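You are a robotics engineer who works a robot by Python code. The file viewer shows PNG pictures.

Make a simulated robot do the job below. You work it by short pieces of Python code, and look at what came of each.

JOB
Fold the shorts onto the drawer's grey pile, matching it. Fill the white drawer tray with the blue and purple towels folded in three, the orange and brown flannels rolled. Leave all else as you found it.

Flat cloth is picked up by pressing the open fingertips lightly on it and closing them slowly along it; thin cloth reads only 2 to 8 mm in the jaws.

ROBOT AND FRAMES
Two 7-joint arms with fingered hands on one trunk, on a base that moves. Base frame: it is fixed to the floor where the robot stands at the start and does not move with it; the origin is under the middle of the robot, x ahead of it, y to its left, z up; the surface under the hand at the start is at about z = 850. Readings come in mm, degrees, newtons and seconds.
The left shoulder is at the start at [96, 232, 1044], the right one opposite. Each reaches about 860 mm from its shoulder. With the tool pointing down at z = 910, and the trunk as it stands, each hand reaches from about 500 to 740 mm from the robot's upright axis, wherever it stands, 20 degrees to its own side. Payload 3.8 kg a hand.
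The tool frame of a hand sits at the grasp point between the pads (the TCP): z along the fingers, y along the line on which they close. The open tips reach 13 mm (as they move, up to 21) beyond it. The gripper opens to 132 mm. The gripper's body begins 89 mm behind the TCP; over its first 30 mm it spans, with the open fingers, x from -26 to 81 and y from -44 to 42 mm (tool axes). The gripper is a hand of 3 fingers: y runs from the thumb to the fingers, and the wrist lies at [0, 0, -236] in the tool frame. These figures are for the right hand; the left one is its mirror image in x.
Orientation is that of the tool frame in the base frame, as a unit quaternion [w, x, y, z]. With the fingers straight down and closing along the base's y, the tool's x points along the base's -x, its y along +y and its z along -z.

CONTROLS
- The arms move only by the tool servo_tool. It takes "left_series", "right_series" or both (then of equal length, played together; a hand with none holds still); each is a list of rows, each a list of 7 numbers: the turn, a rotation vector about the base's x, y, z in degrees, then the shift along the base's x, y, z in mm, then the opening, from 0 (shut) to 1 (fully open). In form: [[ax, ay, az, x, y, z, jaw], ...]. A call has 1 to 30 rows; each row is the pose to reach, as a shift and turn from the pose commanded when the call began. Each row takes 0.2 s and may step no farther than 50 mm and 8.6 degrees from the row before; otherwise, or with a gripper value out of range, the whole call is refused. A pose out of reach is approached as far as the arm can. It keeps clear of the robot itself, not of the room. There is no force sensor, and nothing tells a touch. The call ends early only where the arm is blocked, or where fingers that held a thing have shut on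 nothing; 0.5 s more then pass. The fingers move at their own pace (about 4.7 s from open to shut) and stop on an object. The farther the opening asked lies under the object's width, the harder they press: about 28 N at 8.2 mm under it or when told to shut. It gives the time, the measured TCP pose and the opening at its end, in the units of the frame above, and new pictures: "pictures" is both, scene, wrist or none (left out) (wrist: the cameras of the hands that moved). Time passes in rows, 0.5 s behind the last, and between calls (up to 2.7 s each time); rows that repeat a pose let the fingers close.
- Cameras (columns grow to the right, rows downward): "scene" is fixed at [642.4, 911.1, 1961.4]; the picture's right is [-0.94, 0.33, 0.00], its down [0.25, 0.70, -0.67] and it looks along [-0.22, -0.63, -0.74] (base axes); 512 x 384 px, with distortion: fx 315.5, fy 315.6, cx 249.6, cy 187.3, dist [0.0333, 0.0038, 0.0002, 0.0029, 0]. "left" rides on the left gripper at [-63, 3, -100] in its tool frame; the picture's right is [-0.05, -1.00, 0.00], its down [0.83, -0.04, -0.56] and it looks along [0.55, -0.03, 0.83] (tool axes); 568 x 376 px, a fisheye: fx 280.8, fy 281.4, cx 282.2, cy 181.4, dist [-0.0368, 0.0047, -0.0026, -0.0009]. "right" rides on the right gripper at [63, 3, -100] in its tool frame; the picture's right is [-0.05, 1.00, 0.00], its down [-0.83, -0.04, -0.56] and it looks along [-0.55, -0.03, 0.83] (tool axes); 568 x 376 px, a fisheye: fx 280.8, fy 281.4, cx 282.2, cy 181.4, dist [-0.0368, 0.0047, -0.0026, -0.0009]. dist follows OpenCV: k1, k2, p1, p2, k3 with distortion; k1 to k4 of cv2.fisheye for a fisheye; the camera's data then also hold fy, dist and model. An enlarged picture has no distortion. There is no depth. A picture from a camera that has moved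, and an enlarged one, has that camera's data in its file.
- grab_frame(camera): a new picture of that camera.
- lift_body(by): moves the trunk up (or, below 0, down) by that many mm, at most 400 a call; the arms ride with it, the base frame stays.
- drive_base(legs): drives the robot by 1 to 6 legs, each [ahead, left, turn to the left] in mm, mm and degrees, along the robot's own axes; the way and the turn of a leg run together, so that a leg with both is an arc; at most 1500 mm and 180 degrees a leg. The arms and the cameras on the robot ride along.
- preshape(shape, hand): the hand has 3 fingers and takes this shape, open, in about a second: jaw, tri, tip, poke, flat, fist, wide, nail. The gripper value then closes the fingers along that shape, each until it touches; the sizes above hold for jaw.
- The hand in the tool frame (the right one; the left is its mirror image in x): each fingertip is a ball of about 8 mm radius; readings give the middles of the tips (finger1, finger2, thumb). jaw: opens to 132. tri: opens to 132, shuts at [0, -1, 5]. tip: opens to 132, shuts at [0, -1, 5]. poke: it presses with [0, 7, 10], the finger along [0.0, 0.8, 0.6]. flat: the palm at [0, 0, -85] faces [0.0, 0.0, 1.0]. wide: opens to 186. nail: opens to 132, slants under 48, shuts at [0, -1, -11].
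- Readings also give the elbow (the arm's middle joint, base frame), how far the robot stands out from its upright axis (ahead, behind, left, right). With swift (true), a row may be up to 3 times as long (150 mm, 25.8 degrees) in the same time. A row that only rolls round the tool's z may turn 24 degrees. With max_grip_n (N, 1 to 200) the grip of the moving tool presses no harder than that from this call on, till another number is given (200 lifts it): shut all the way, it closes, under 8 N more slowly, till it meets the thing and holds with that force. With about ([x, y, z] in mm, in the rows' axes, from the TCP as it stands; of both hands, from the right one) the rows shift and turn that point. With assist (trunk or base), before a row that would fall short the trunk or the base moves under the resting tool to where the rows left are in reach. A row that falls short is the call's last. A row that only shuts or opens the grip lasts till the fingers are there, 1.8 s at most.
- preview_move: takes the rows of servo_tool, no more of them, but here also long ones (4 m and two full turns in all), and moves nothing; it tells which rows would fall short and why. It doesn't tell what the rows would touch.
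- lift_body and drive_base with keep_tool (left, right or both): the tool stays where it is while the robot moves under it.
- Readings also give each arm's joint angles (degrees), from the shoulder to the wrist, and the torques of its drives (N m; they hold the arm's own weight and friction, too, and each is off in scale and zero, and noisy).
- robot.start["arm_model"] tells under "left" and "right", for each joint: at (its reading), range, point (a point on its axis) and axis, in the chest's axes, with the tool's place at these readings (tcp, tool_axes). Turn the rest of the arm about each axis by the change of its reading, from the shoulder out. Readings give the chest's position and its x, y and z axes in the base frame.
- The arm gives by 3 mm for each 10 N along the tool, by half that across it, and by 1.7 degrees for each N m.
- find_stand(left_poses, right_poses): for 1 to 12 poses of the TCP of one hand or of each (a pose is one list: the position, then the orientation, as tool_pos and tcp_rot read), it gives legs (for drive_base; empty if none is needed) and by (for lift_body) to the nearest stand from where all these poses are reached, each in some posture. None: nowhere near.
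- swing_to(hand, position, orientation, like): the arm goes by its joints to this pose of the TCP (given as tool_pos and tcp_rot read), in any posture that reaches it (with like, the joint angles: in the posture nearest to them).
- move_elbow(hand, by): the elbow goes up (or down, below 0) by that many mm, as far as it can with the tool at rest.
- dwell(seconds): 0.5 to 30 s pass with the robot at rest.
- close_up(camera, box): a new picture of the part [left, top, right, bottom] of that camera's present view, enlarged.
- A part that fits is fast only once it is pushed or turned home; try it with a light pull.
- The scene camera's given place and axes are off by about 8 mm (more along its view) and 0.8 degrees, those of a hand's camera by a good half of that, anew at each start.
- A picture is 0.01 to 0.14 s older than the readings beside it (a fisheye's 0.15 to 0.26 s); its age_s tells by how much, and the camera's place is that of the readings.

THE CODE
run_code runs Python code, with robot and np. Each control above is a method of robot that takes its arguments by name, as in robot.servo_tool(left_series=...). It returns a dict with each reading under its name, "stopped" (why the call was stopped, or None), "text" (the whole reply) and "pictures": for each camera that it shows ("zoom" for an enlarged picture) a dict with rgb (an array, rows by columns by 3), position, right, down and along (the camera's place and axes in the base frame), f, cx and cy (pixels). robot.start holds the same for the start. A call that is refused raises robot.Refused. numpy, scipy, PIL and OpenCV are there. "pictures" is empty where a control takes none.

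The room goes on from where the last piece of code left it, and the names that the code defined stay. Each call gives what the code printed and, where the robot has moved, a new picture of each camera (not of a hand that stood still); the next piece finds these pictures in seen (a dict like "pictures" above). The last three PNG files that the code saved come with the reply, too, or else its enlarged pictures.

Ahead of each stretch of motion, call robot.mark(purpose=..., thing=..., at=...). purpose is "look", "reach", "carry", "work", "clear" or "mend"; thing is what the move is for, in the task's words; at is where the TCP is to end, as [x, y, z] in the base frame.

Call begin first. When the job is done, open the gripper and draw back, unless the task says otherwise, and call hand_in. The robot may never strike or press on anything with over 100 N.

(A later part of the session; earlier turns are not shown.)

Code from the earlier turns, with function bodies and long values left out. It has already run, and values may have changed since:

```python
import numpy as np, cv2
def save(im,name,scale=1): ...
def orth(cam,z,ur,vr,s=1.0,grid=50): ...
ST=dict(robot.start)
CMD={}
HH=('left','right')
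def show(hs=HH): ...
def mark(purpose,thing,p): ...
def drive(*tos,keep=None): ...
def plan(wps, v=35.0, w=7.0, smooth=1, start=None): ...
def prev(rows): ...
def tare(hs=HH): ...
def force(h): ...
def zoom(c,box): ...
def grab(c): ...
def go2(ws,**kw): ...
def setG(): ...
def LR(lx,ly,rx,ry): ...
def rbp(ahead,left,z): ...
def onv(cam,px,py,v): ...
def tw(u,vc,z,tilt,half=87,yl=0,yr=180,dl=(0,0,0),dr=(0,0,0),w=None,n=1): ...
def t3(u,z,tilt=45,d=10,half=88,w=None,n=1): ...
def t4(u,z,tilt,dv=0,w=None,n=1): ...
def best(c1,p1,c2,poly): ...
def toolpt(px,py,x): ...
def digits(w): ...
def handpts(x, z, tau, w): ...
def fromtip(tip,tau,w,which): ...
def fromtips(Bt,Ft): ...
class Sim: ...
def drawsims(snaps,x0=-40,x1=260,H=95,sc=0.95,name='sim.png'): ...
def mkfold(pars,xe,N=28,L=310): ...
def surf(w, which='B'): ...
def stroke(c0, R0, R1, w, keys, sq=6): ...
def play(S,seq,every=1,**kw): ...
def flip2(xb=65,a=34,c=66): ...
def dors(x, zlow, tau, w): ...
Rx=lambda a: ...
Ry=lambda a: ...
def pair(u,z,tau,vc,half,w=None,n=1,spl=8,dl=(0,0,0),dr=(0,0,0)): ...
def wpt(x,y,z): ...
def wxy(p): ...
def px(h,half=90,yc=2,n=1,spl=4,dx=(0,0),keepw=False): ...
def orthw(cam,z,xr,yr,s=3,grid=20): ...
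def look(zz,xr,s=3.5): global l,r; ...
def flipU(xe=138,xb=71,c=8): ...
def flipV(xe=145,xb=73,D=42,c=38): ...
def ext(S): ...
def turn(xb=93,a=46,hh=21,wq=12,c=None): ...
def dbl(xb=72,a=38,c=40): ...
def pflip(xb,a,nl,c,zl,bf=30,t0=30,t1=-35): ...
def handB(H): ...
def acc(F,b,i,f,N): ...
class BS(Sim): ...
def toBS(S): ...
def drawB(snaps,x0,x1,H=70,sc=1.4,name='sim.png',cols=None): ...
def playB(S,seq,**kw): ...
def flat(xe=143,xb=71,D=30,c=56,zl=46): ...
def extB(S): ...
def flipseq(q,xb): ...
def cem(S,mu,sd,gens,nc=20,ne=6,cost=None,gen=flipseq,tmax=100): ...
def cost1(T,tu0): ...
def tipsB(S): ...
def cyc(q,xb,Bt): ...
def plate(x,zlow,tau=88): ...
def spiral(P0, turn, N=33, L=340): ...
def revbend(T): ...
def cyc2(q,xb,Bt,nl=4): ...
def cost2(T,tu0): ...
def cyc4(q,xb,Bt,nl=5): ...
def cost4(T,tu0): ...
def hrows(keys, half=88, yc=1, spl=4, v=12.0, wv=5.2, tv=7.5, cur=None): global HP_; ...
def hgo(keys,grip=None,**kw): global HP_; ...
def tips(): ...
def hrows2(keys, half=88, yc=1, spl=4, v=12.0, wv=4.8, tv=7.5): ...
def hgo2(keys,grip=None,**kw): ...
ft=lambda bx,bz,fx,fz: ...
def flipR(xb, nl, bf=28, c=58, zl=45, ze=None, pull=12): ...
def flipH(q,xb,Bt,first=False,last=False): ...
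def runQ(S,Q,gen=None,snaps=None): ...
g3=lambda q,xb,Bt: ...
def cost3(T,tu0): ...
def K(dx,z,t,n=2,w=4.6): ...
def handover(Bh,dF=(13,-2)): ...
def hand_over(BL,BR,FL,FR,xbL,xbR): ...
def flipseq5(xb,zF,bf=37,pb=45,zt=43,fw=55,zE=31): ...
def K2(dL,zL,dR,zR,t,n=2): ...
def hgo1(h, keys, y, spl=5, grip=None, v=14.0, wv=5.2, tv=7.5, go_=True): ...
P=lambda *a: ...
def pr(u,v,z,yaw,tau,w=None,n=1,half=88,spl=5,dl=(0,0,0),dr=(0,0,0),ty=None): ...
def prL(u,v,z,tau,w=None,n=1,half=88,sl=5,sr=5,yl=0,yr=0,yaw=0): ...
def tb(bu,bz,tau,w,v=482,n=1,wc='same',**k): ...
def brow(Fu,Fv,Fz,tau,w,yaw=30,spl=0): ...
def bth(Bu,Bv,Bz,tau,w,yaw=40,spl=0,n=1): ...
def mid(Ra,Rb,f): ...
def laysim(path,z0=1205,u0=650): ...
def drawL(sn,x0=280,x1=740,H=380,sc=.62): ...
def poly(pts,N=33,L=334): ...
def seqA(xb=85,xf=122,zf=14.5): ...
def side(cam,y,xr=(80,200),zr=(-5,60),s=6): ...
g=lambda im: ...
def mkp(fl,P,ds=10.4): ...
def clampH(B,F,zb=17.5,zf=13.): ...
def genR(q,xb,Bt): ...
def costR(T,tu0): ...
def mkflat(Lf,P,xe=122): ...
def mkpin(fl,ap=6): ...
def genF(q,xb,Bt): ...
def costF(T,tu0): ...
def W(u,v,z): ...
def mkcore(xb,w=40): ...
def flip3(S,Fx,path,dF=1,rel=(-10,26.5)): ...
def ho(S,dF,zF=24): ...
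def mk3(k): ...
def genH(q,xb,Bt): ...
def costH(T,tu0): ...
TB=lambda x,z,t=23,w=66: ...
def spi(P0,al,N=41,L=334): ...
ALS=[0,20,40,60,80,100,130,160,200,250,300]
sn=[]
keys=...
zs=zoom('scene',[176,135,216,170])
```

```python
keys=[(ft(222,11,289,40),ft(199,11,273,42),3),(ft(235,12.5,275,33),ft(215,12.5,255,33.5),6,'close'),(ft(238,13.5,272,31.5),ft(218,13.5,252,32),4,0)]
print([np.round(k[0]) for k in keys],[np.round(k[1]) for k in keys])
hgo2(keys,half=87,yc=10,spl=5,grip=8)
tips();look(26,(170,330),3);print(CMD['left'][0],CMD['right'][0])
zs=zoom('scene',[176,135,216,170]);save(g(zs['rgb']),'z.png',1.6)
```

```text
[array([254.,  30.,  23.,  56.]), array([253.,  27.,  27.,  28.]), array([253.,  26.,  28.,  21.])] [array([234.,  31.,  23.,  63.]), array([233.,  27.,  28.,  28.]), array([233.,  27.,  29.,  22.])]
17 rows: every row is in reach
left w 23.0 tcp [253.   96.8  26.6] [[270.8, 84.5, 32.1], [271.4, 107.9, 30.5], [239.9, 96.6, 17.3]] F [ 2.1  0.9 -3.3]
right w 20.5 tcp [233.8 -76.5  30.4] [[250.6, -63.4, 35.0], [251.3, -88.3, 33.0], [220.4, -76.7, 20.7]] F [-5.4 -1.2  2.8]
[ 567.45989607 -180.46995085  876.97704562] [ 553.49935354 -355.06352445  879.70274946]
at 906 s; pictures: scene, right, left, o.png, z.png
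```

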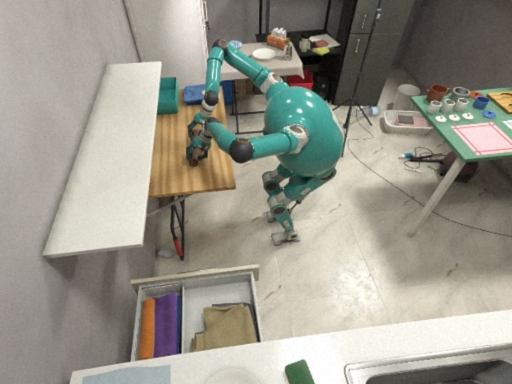

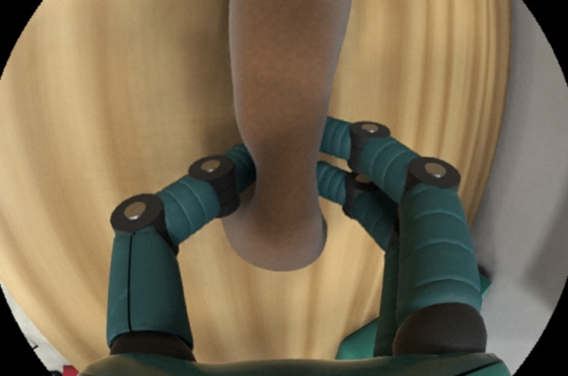

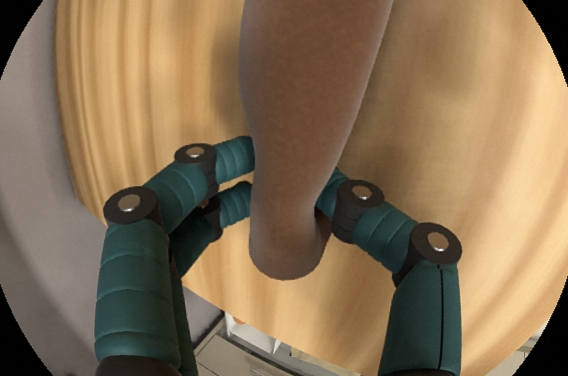

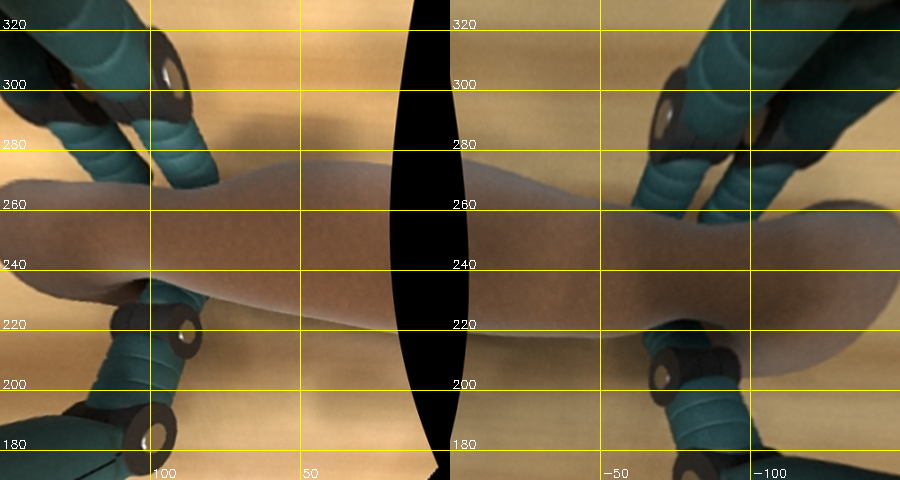

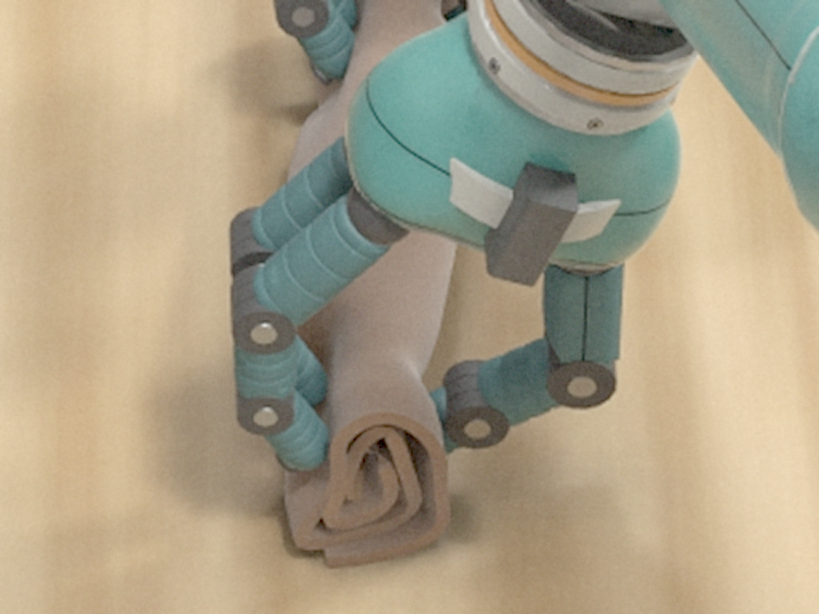

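```python
mark('carry','brown flannel',(540,-272,955))
r_=go2([pr(556,-269,908,-4.5,29,n=3,half=87.6,ty=2),pr(540,-272,955,-4,28,n=3,half=87.6,ty=1)],v=20)
show()
zs=zoom('scene',[170,115,230,170]);save(g(zs['rgb']),'z.png',1.6)
```

```text
6 rows: every row is in reach
left tcp [ 546.5 -184.5  954.1] cmd [ 546.1 -184.6  955. ] z [ 0.47 -0.08 -0.88] y [0.88 0.01 0.47] w 20.0 elbow [ 338.5  114.8 1189.1] 
   q [146.3, 69.7, -94.2, 119.4, -91.0, 72.4, -98.6] tq [14.95, 0.66, 4.77, -2.06, -0.33, -0.3, -0.03] 
   tips [[-12.6, 16.7, 4.5], [12.3, 16.8, 4.7], [0.0, -14.8, 3.2]]
right tcp [ 535.5 -358.2  954.5] cmd [ 533.9 -359.4  955. ] z [ 0.46  0.1  -0.88] y [0.89 0.01 0.46] w 19.8 elbow [ 350.  -666.7 1210.1] 
   q [151.1, 64.1, -98.3, 118.8, -88.9, 69.4, -94.5] tq [15.8, 1.04, 4.82, -3.67, -0.58, 0.02, 0.0] 
   tips [[11.8, 15.5, 5.6], [-12.2, 15.6, 4.9], [-0.2, -14.4, 2.0]]
base [  12.7 -296.     0.3] chest [  65. -293. 1028.] trunk [-329.0, 153.0] out [570.0, 280.0, 470.0, 440.0] t 908.2
at 908 s; pictures: scene, right, left, z.png
```

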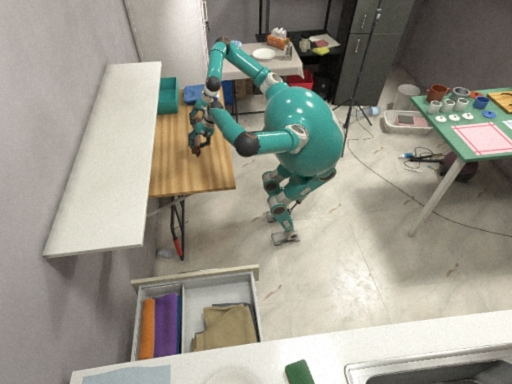

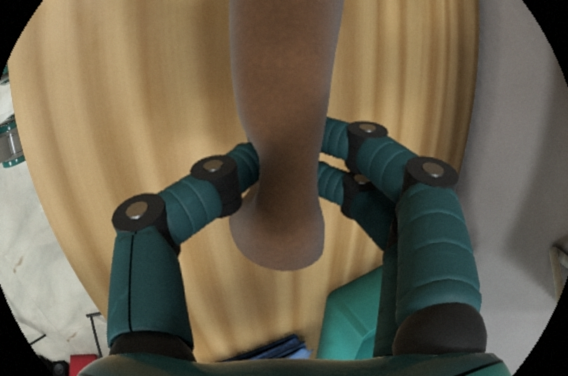

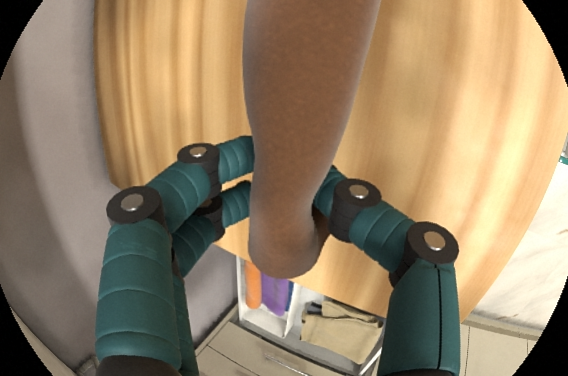

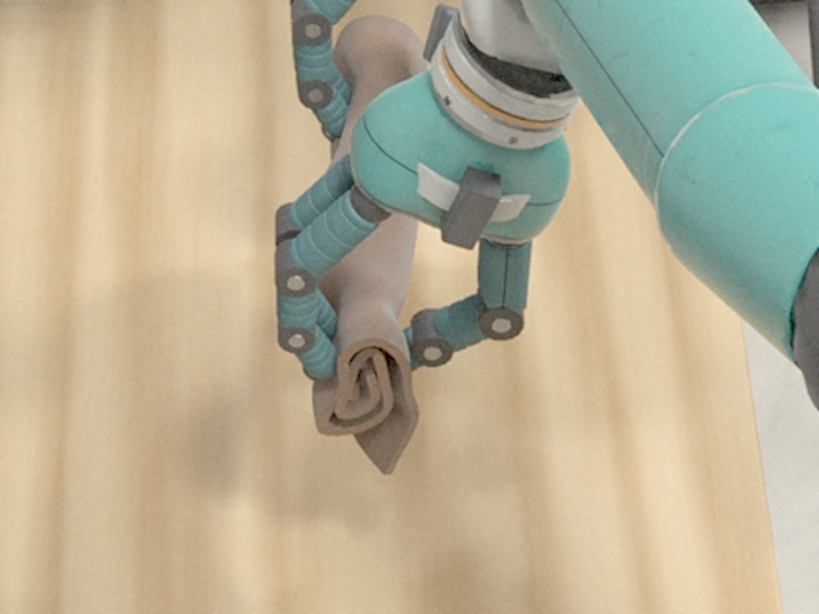

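```python
mark('carry','brown flannel',(627,397,955))
r_=drive((147,178,22))
show()
KW=dict(sl=5,yl=10,yr=4,half=87.6)
ws=[pr(690,410,850,12,28,half=87.6,ty=16),prL(750,455,720,28,sl=5,yl=10,yr=7,yaw=3,half=87.6),prL(778,482,618,29,**KW),prL(776,482,598,29,**KW),prL(765,482,573,27,**KW),prL(755,482,553,25,**KW)]
rows=plan({'left':[w[0] for w in ws],'right':[w[1] for w in ws]},32,7,1);prev(rows)
```

```text
left tcp [602.3 476.4 953.9] cmd [602.3 476.4 953.9] z [ 0.46  0.1  -0.88] y [0.82 0.33 0.47] w 19.8 elbow [ 298.3  678.2 1188.8] 
   q [146.2, 69.7, -94.2, 119.3, -91.0, 72.3, -98.7] tq [15.71, 1.23, 5.12, -2.03, -0.38, -0.2, 0.07] 
   tips [[-12.6, 16.7, 4.5], [12.3, 16.8, 4.7], [0.0, -14.8, 3.2]]
right tcp [656.2 310.6 954.4] cmd [656.2 310.6 954.4] z [ 0.39  0.26 -0.88] y [0.82 0.34 0.46] w 19.8 elbow [ 596.5  -43.9 1210. ] 
   q [151.1, 64.2, -98.3, 118.8, -89.0, 69.4, -94.4] tq [15.62, 0.95, 4.62, -3.32, -0.49, -0.14, -0.12] 
   tips [[11.8, 15.5, 5.6], [-12.0, 15.8, 4.1], [-0.2, -14.4, 2.0]]
base [148.9 177.4  21.9] chest [ 194.  199. 1028.] trunk [-328.0, 153.0] out [570.0, 280.0, 470.0, 440.0] t 912.8
16 rows: every row is in reach
at 913 s; pictures: scene, right, left
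```

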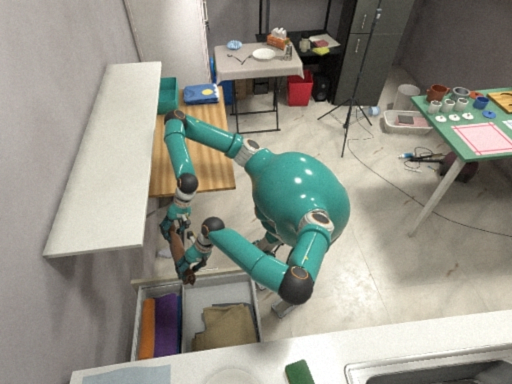

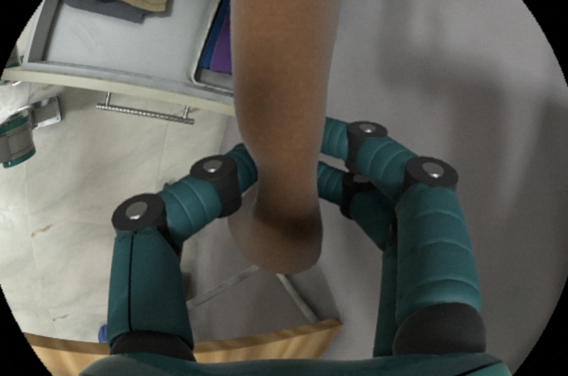

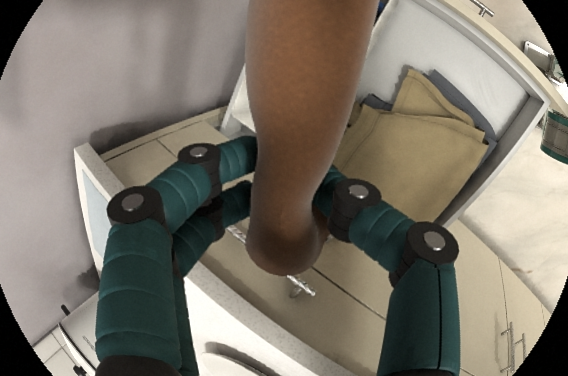

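```python
mark('carry','brown flannel',(770,482,600))
r_=go2([pr(690,410,850,12,28,half=87.6,ty=16),prL(750,455,720,28,sl=5,yl=10,yr=7,yaw=3,half=87.6),prL(770,482,630,29,**KW),prL(772,482,600,29,n=2,**KW)],v=32)
show();tare()
zt=zoom('scene',[115,275,205,365]);save(zt['rgb'],'z.png',2)
l=grab('left');r=grab('right')
save(np.hstack([orth(l,548,(670,890),(480,660),3,20),orth(r,548,(670,890),(300,480),3,20)]),'o.png',1)
```

```text
15 rows: every row is in reach
left tcp [772.2 569.9 600.3] cmd [772.  569.6 600. ] z [ 0.49  0.   -0.87] y [0.86 0.15 0.49] w 19.8 elbow [403.6 621.6 959. ] 
   q [103.9, 40.8, -100.2, 58.4, -99.1, 31.4, -140.8] tq [21.5, 6.34, 3.87, -0.69, -0.14, -0.51, -0.04] 
   tips [[-12.6, 16.7, 4.5], [12.2, 17.3, 4.2], [0.0, -14.8, 3.2]]
right tcp [772.1 395.4 600.5] cmd [772.  394.4 600. ] z [ 0.47  0.12 -0.87] y [0.87 0.06 0.48] w 19.8 elbow [618.3 126.1 978.1] 
   q [112.3, 26.9, -109.8, 68.3, -119.1, 51.3, -75.3] tq [21.65, 2.6, 4.01, -1.5, -0.29, 0.26, 0.06] 
   tips [[11.8, 15.5, 5.6], [-12.0, 15.8, 4.1], [-0.2, -14.4, 2.0]]
base [148.9 177.7  21.9] chest [ 194.  200. 1029.] trunk [-328.0, 153.0] out [760.0, 280.0, 390.0, 310.0] t 916.9
at 917 s; pictures: scene, right, left, z.png, o.png
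```

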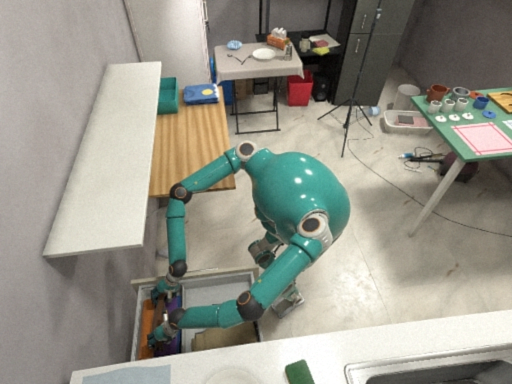

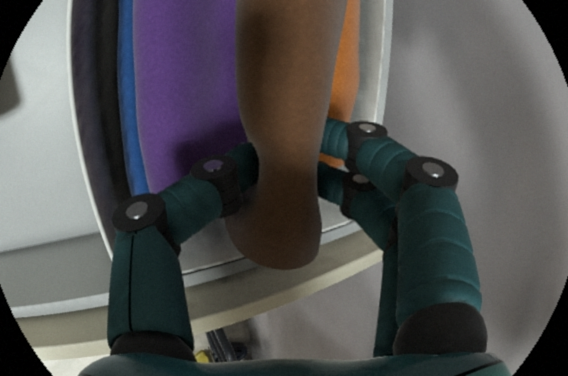

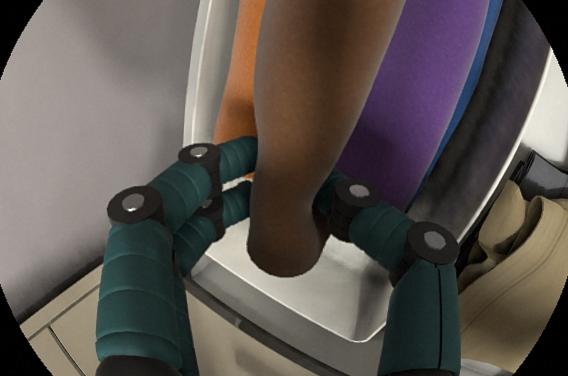

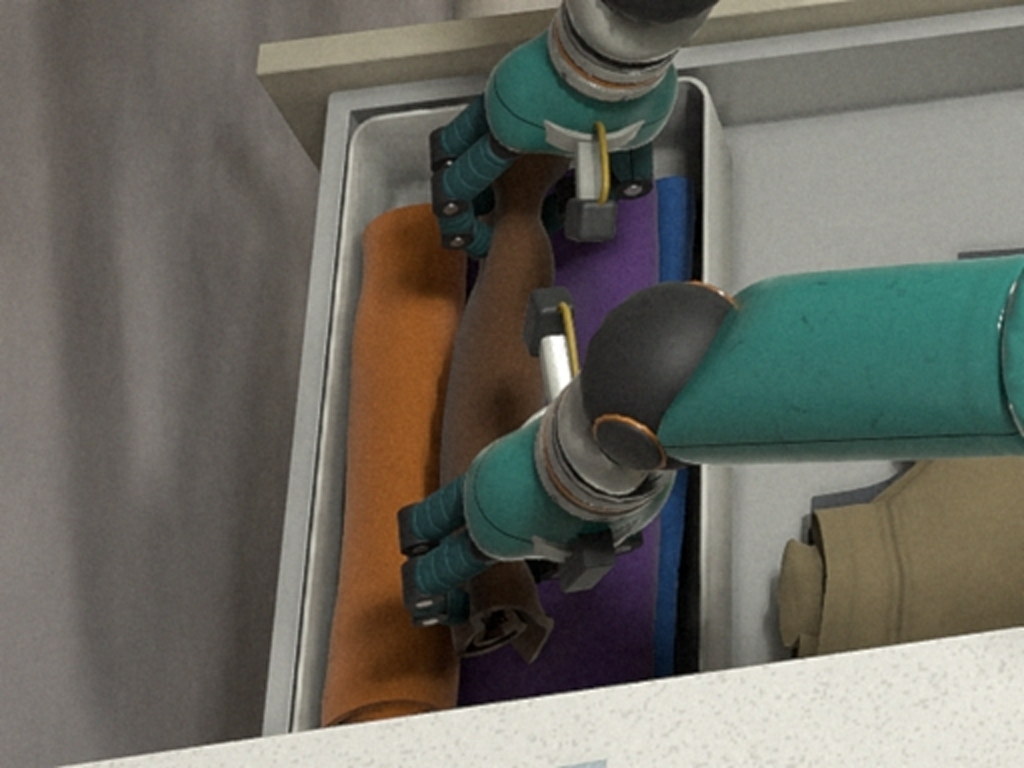

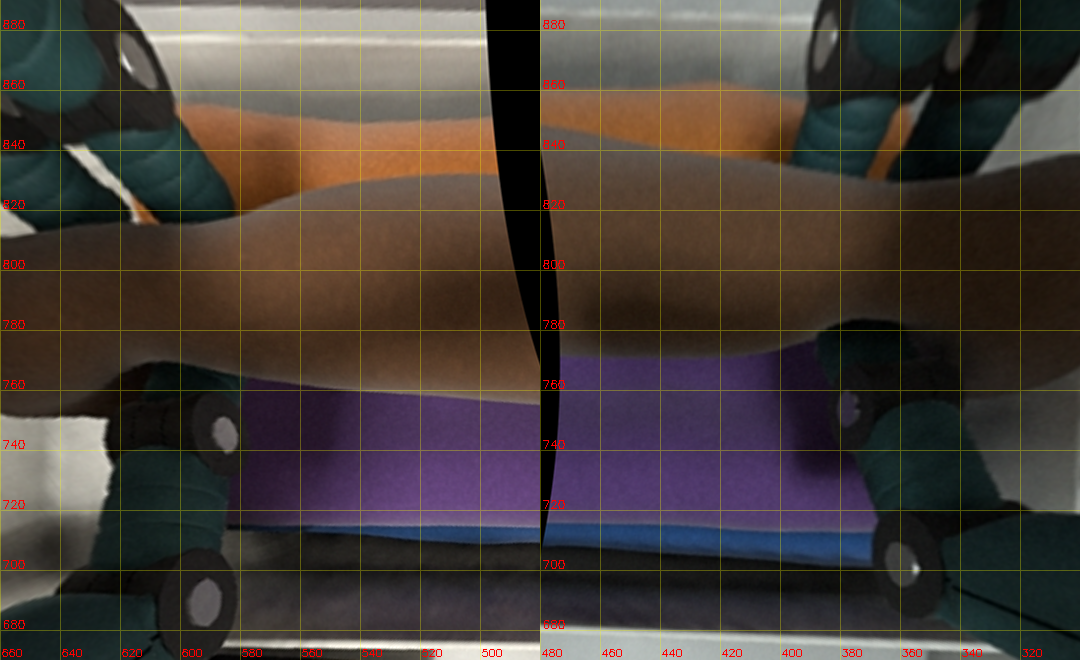

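```python
mark('carry','brown flannel',(753,482,552))
r_=go2([prL(770,482,578,28,n=2,**KW),prL(761,482,562,27,n=2,**KW),prL(753,482,552,26,n=2,**KW)],v=14)
print(force('left'),force('right'),[ST[h+'_grip_width'] for h in HH])
zt=zoom('scene',[115,275,205,365]);save(zt['rgb'],'z.png',2)
zt=zoom('scene',[140,335,180,365]);save(g(zt['rgb']),'e.png',1.4)
l=grab('left');r=grab('right')
save(np.hstack([orth(l,548,(670,890),(480,660),3,20),orth(r,548,(670,890),(300,480),3,20)]),'o.png',1)
```

```text
6 rows: every row is in reach
[ 3.2 -0.  -2.5] [1.6 1.  1. ] [18.8, 19.8]
at 919 s; pictures: scene, right, left, z.png, e.png, o.png
```

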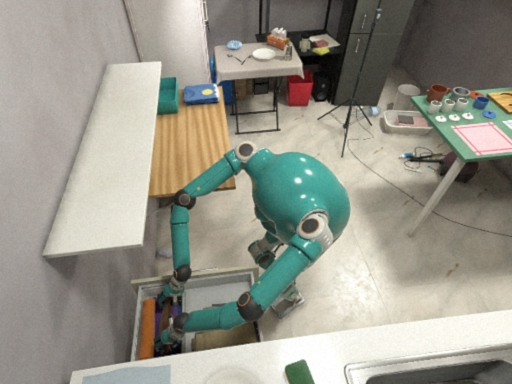

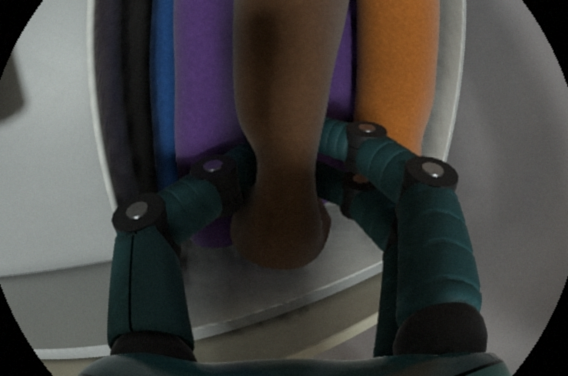

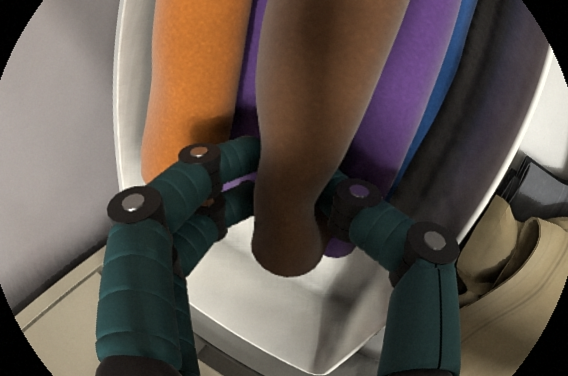

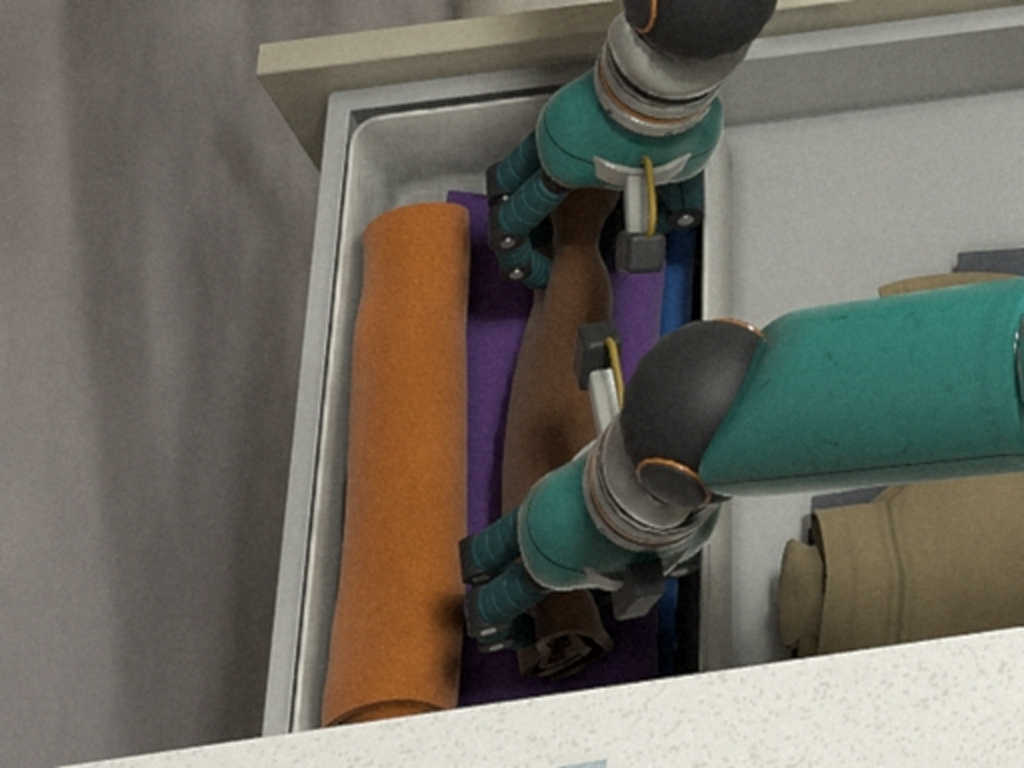

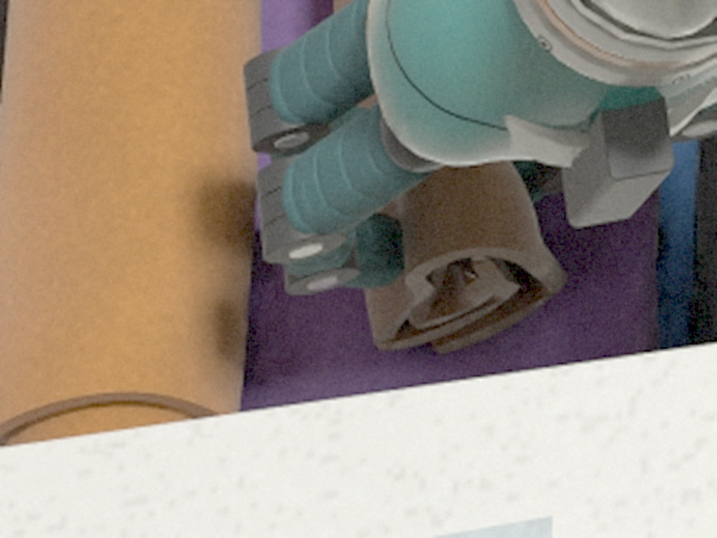

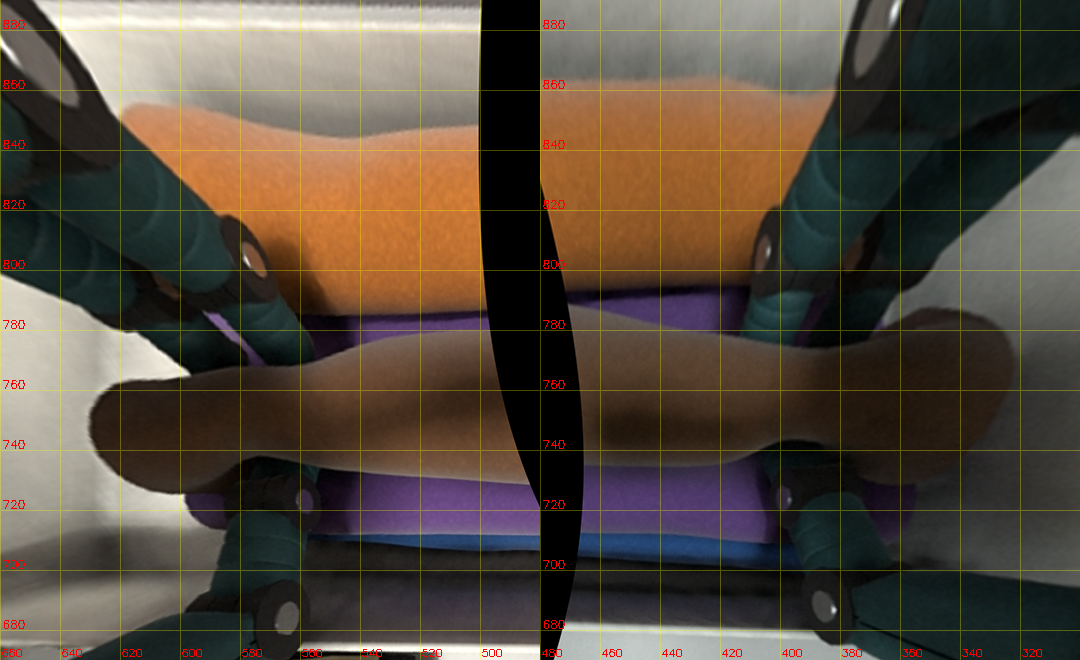

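```python
mark('clear','brown flannel',(758,482,563))
r_=go2([tb(735,541,29,36,n=3,**KW),tb(731,542,31,52,n=4,**KW)],v=14)
print(force('left'),force('right'),[ST[h+'_grip_width'] for h in HH])
zt=zoom('scene',[115,275,205,365]);save(zt['rgb'],'z.png',2)
zt=zoom('scene',[140,335,180,365]);save(g(zt['rgb']),'e.png',1.4)
l=grab('left');r=grab('right')
save(np.hstack([orth(l,548,(670,890),(480,660),3,20),orth(r,548,(670,890),(300,480),3,20)]),'o.png',1)
```

```text
7 rows: every row is in reach
[-2.5 -0.3  3.4] [ 0.7  0.8 -0.5] [52.0, 52.2]
at 921 s; pictures: scene, right, left, z.png, e.png, o.png
```

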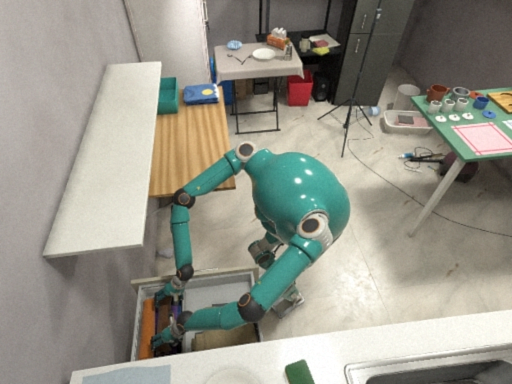

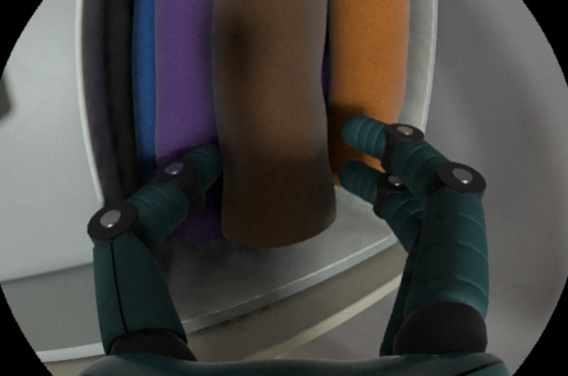

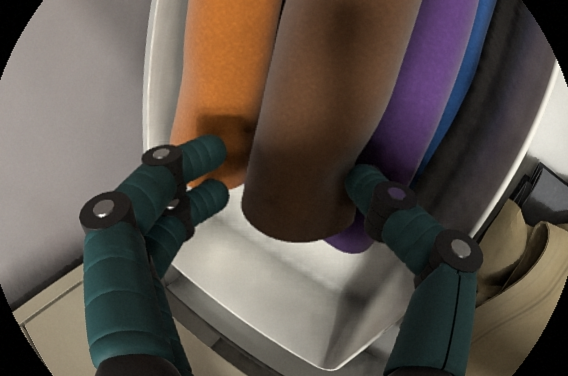

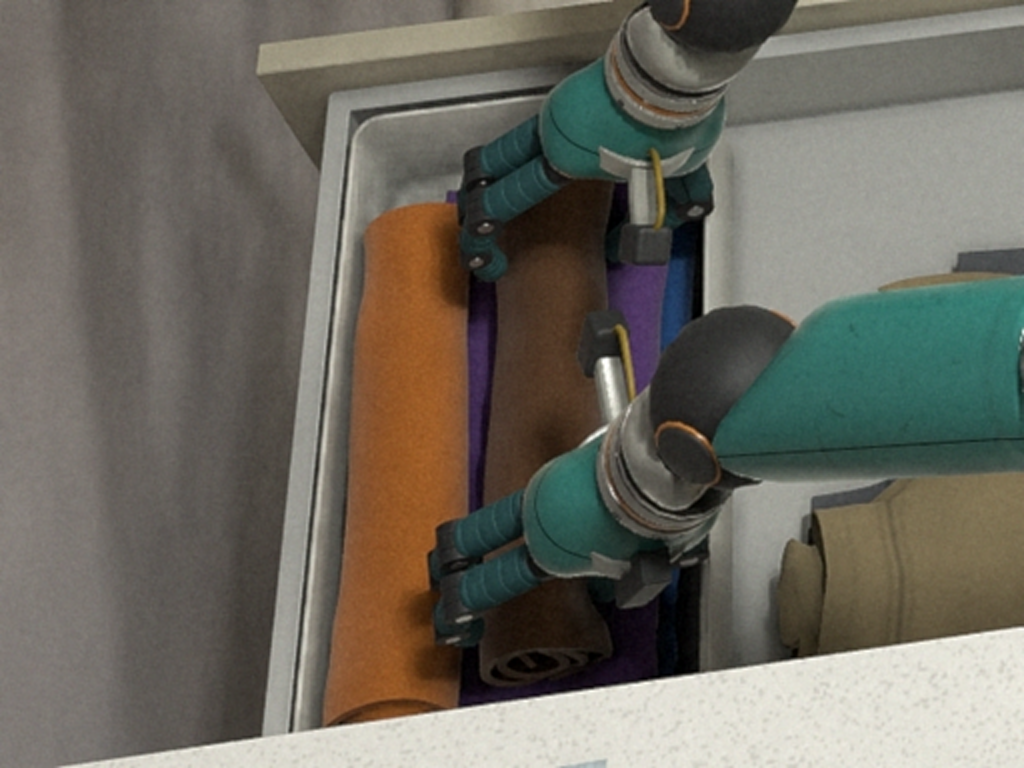

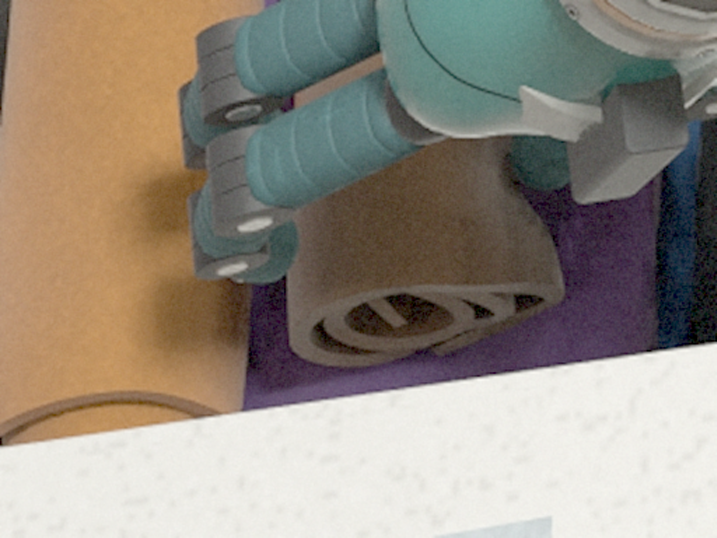

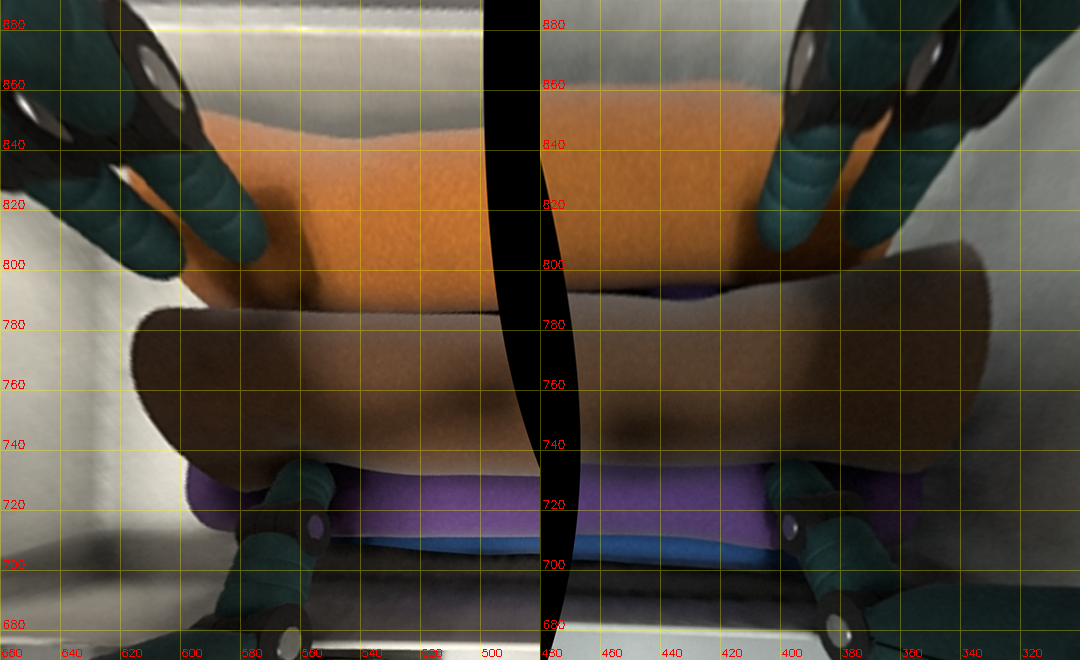

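```python
mark('clear','brown flannel',(762,482,665))
r_=go2([tb(738,554,31,52,n=2,wc=52,**KW),tb(748,568,31,52,n=2,wc=52,**KW),tb(747,590,31,52,n=2,wc=52,**KW),tb(735,644,31,52,n=2,wc=52,**KW)],v=28)
zt=zoom('scene',[115,275,205,365]);save(zt['rgb'],'z.png',2)
zt=zoom('scene',[135,335,180,365]);save(g(zt['rgb']),'e.png',1.4)
l=grab('left');r=grab('right')
save(np.hstack([orth(l,548,(670,890),(480,660),3,20),orth(r,548,(670,890),(300,480),3,20)]),'o.png',1)
```

```text
8 rows: every row is in reach
at 923 s; pictures: scene, right, left, z.png, e.png, o.png
```

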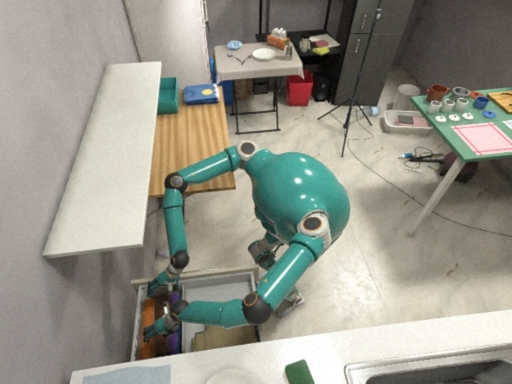

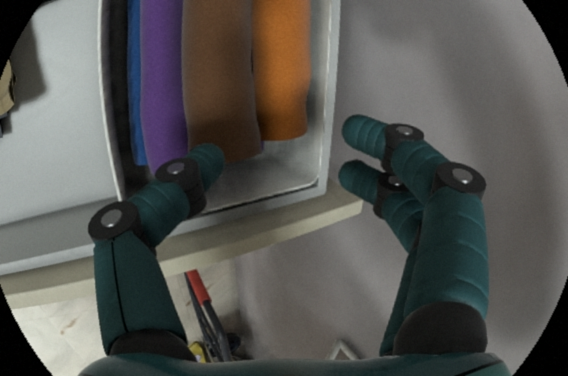

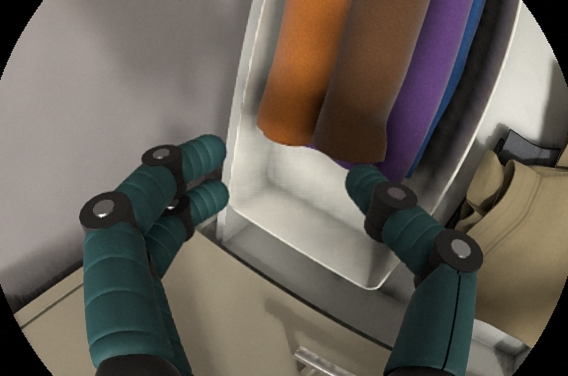

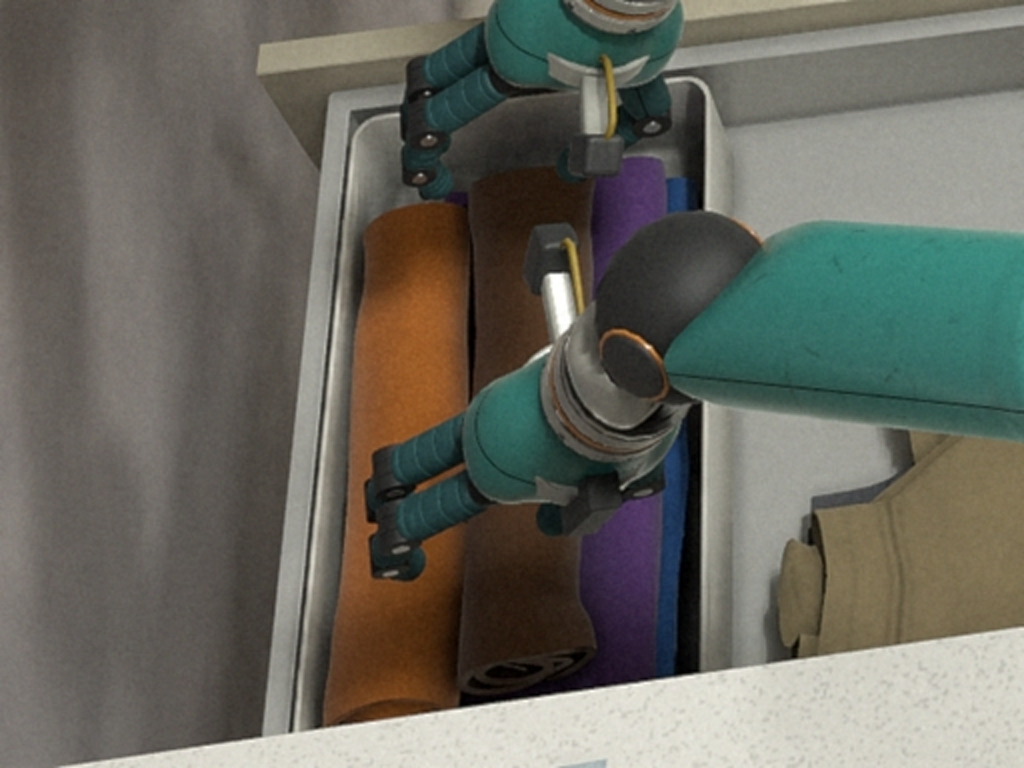

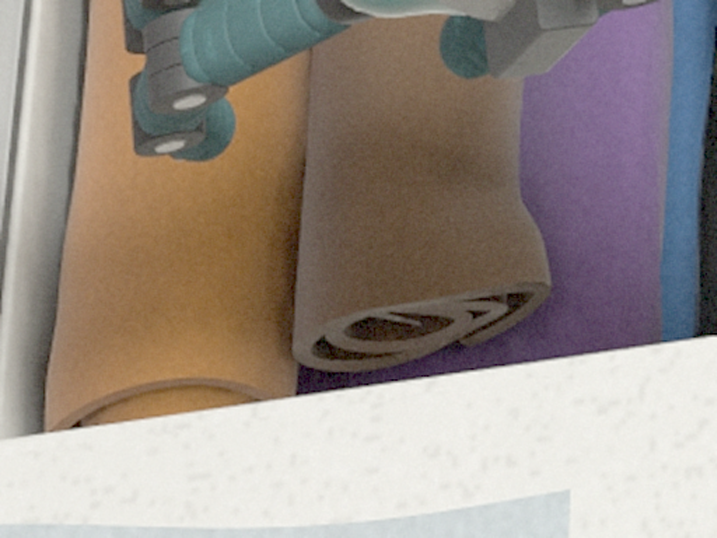

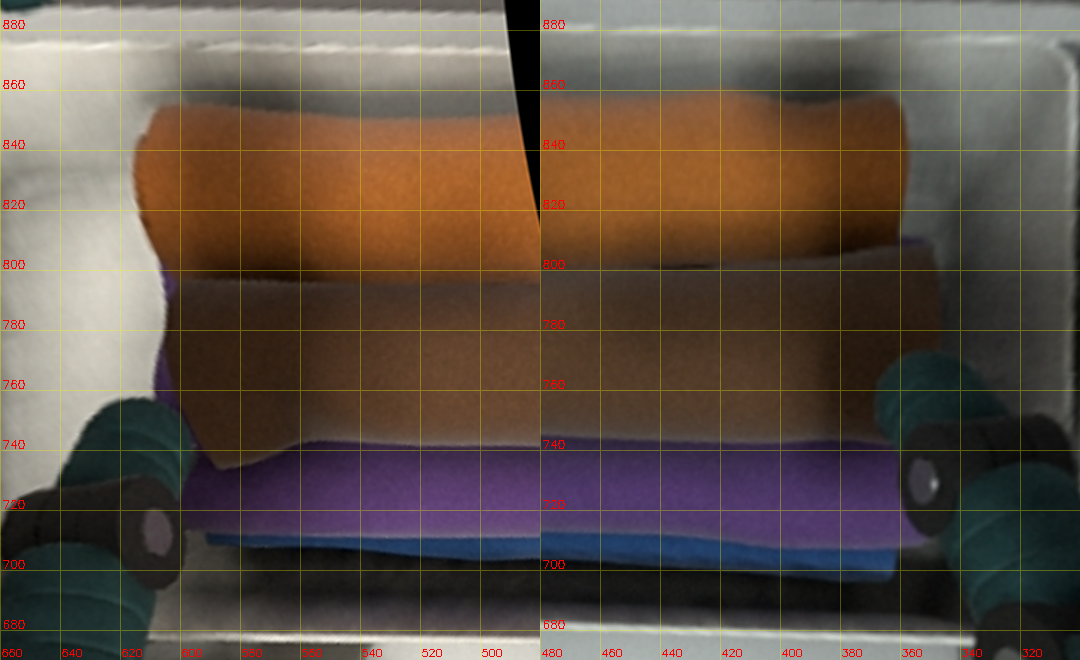

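```python
mark('clear','brown flannel',(630,395,900))
r_=go2([prL(745,460,740,29,w=90,sl=5,yl=10,yr=7,yaw=3),pr(685,415,840,12,28,w=120,half=100,ty=16),pr(620,392,900,18,28,w=132,half=110,ty=21)],v=36)
show()
zt=zoom('scene',[110,250,270,370]);save(zt['rgb'],'z.png',2.4)
zt=zoom('scene',[115,280,205,365]);save(g(zt['rgb']),'e.png',2)
l=grab('left');r=grab('right');save(np.hstack([l['rgb'],r['rgb']]),'h.png',1.5)
```

```text
10 rows: every row is in reach
left tcp [584.9 496.5 899.9] cmd [586.  496.6 900. ] z [ 0.47  0.09 -0.88] y [0.82 0.31 0.47] w 132.0 elbow [ 284.1  698.8 1164.8] 
   q [140.8, 74.1, -97.5, 126.1, -99.5, 67.2, -96.4] tq [14.72, 0.51, 4.51, -1.91, -0.18, -0.33, -0.13] 
   tips [[-11.6, 73.5, 4.9], [12.7, 74.2, 4.0], [-0.7, -75.3, 3.7]]
right tcp [653.4 288.1 900.7] cmd [654.  287.4 900. ] z [ 0.41  0.25 -0.88] y [0.82 0.32 0.47] w 132.0 elbow [ 604.8  -54.7 1192. ] 
   q [147.2, 66.1, -102.7, 126.2, -98.7, 66.0, -86.2] tq [15.15, 0.38, 4.32, -2.5, -0.38, -0.03, -0.04] 
   tips [[12.3, 74.9, 5.8], [-11.5, 74.1, 5.1], [0.2, -74.7, 4.7]]
base [148.9 177.7  21.9] chest [ 194.  199. 1028.] trunk [-328.0, 153.0] out [600.0, 280.0, 500.0, 460.0] t 925.8
at 926 s; pictures: scene, right, left, z.png, e.png, h.png
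```

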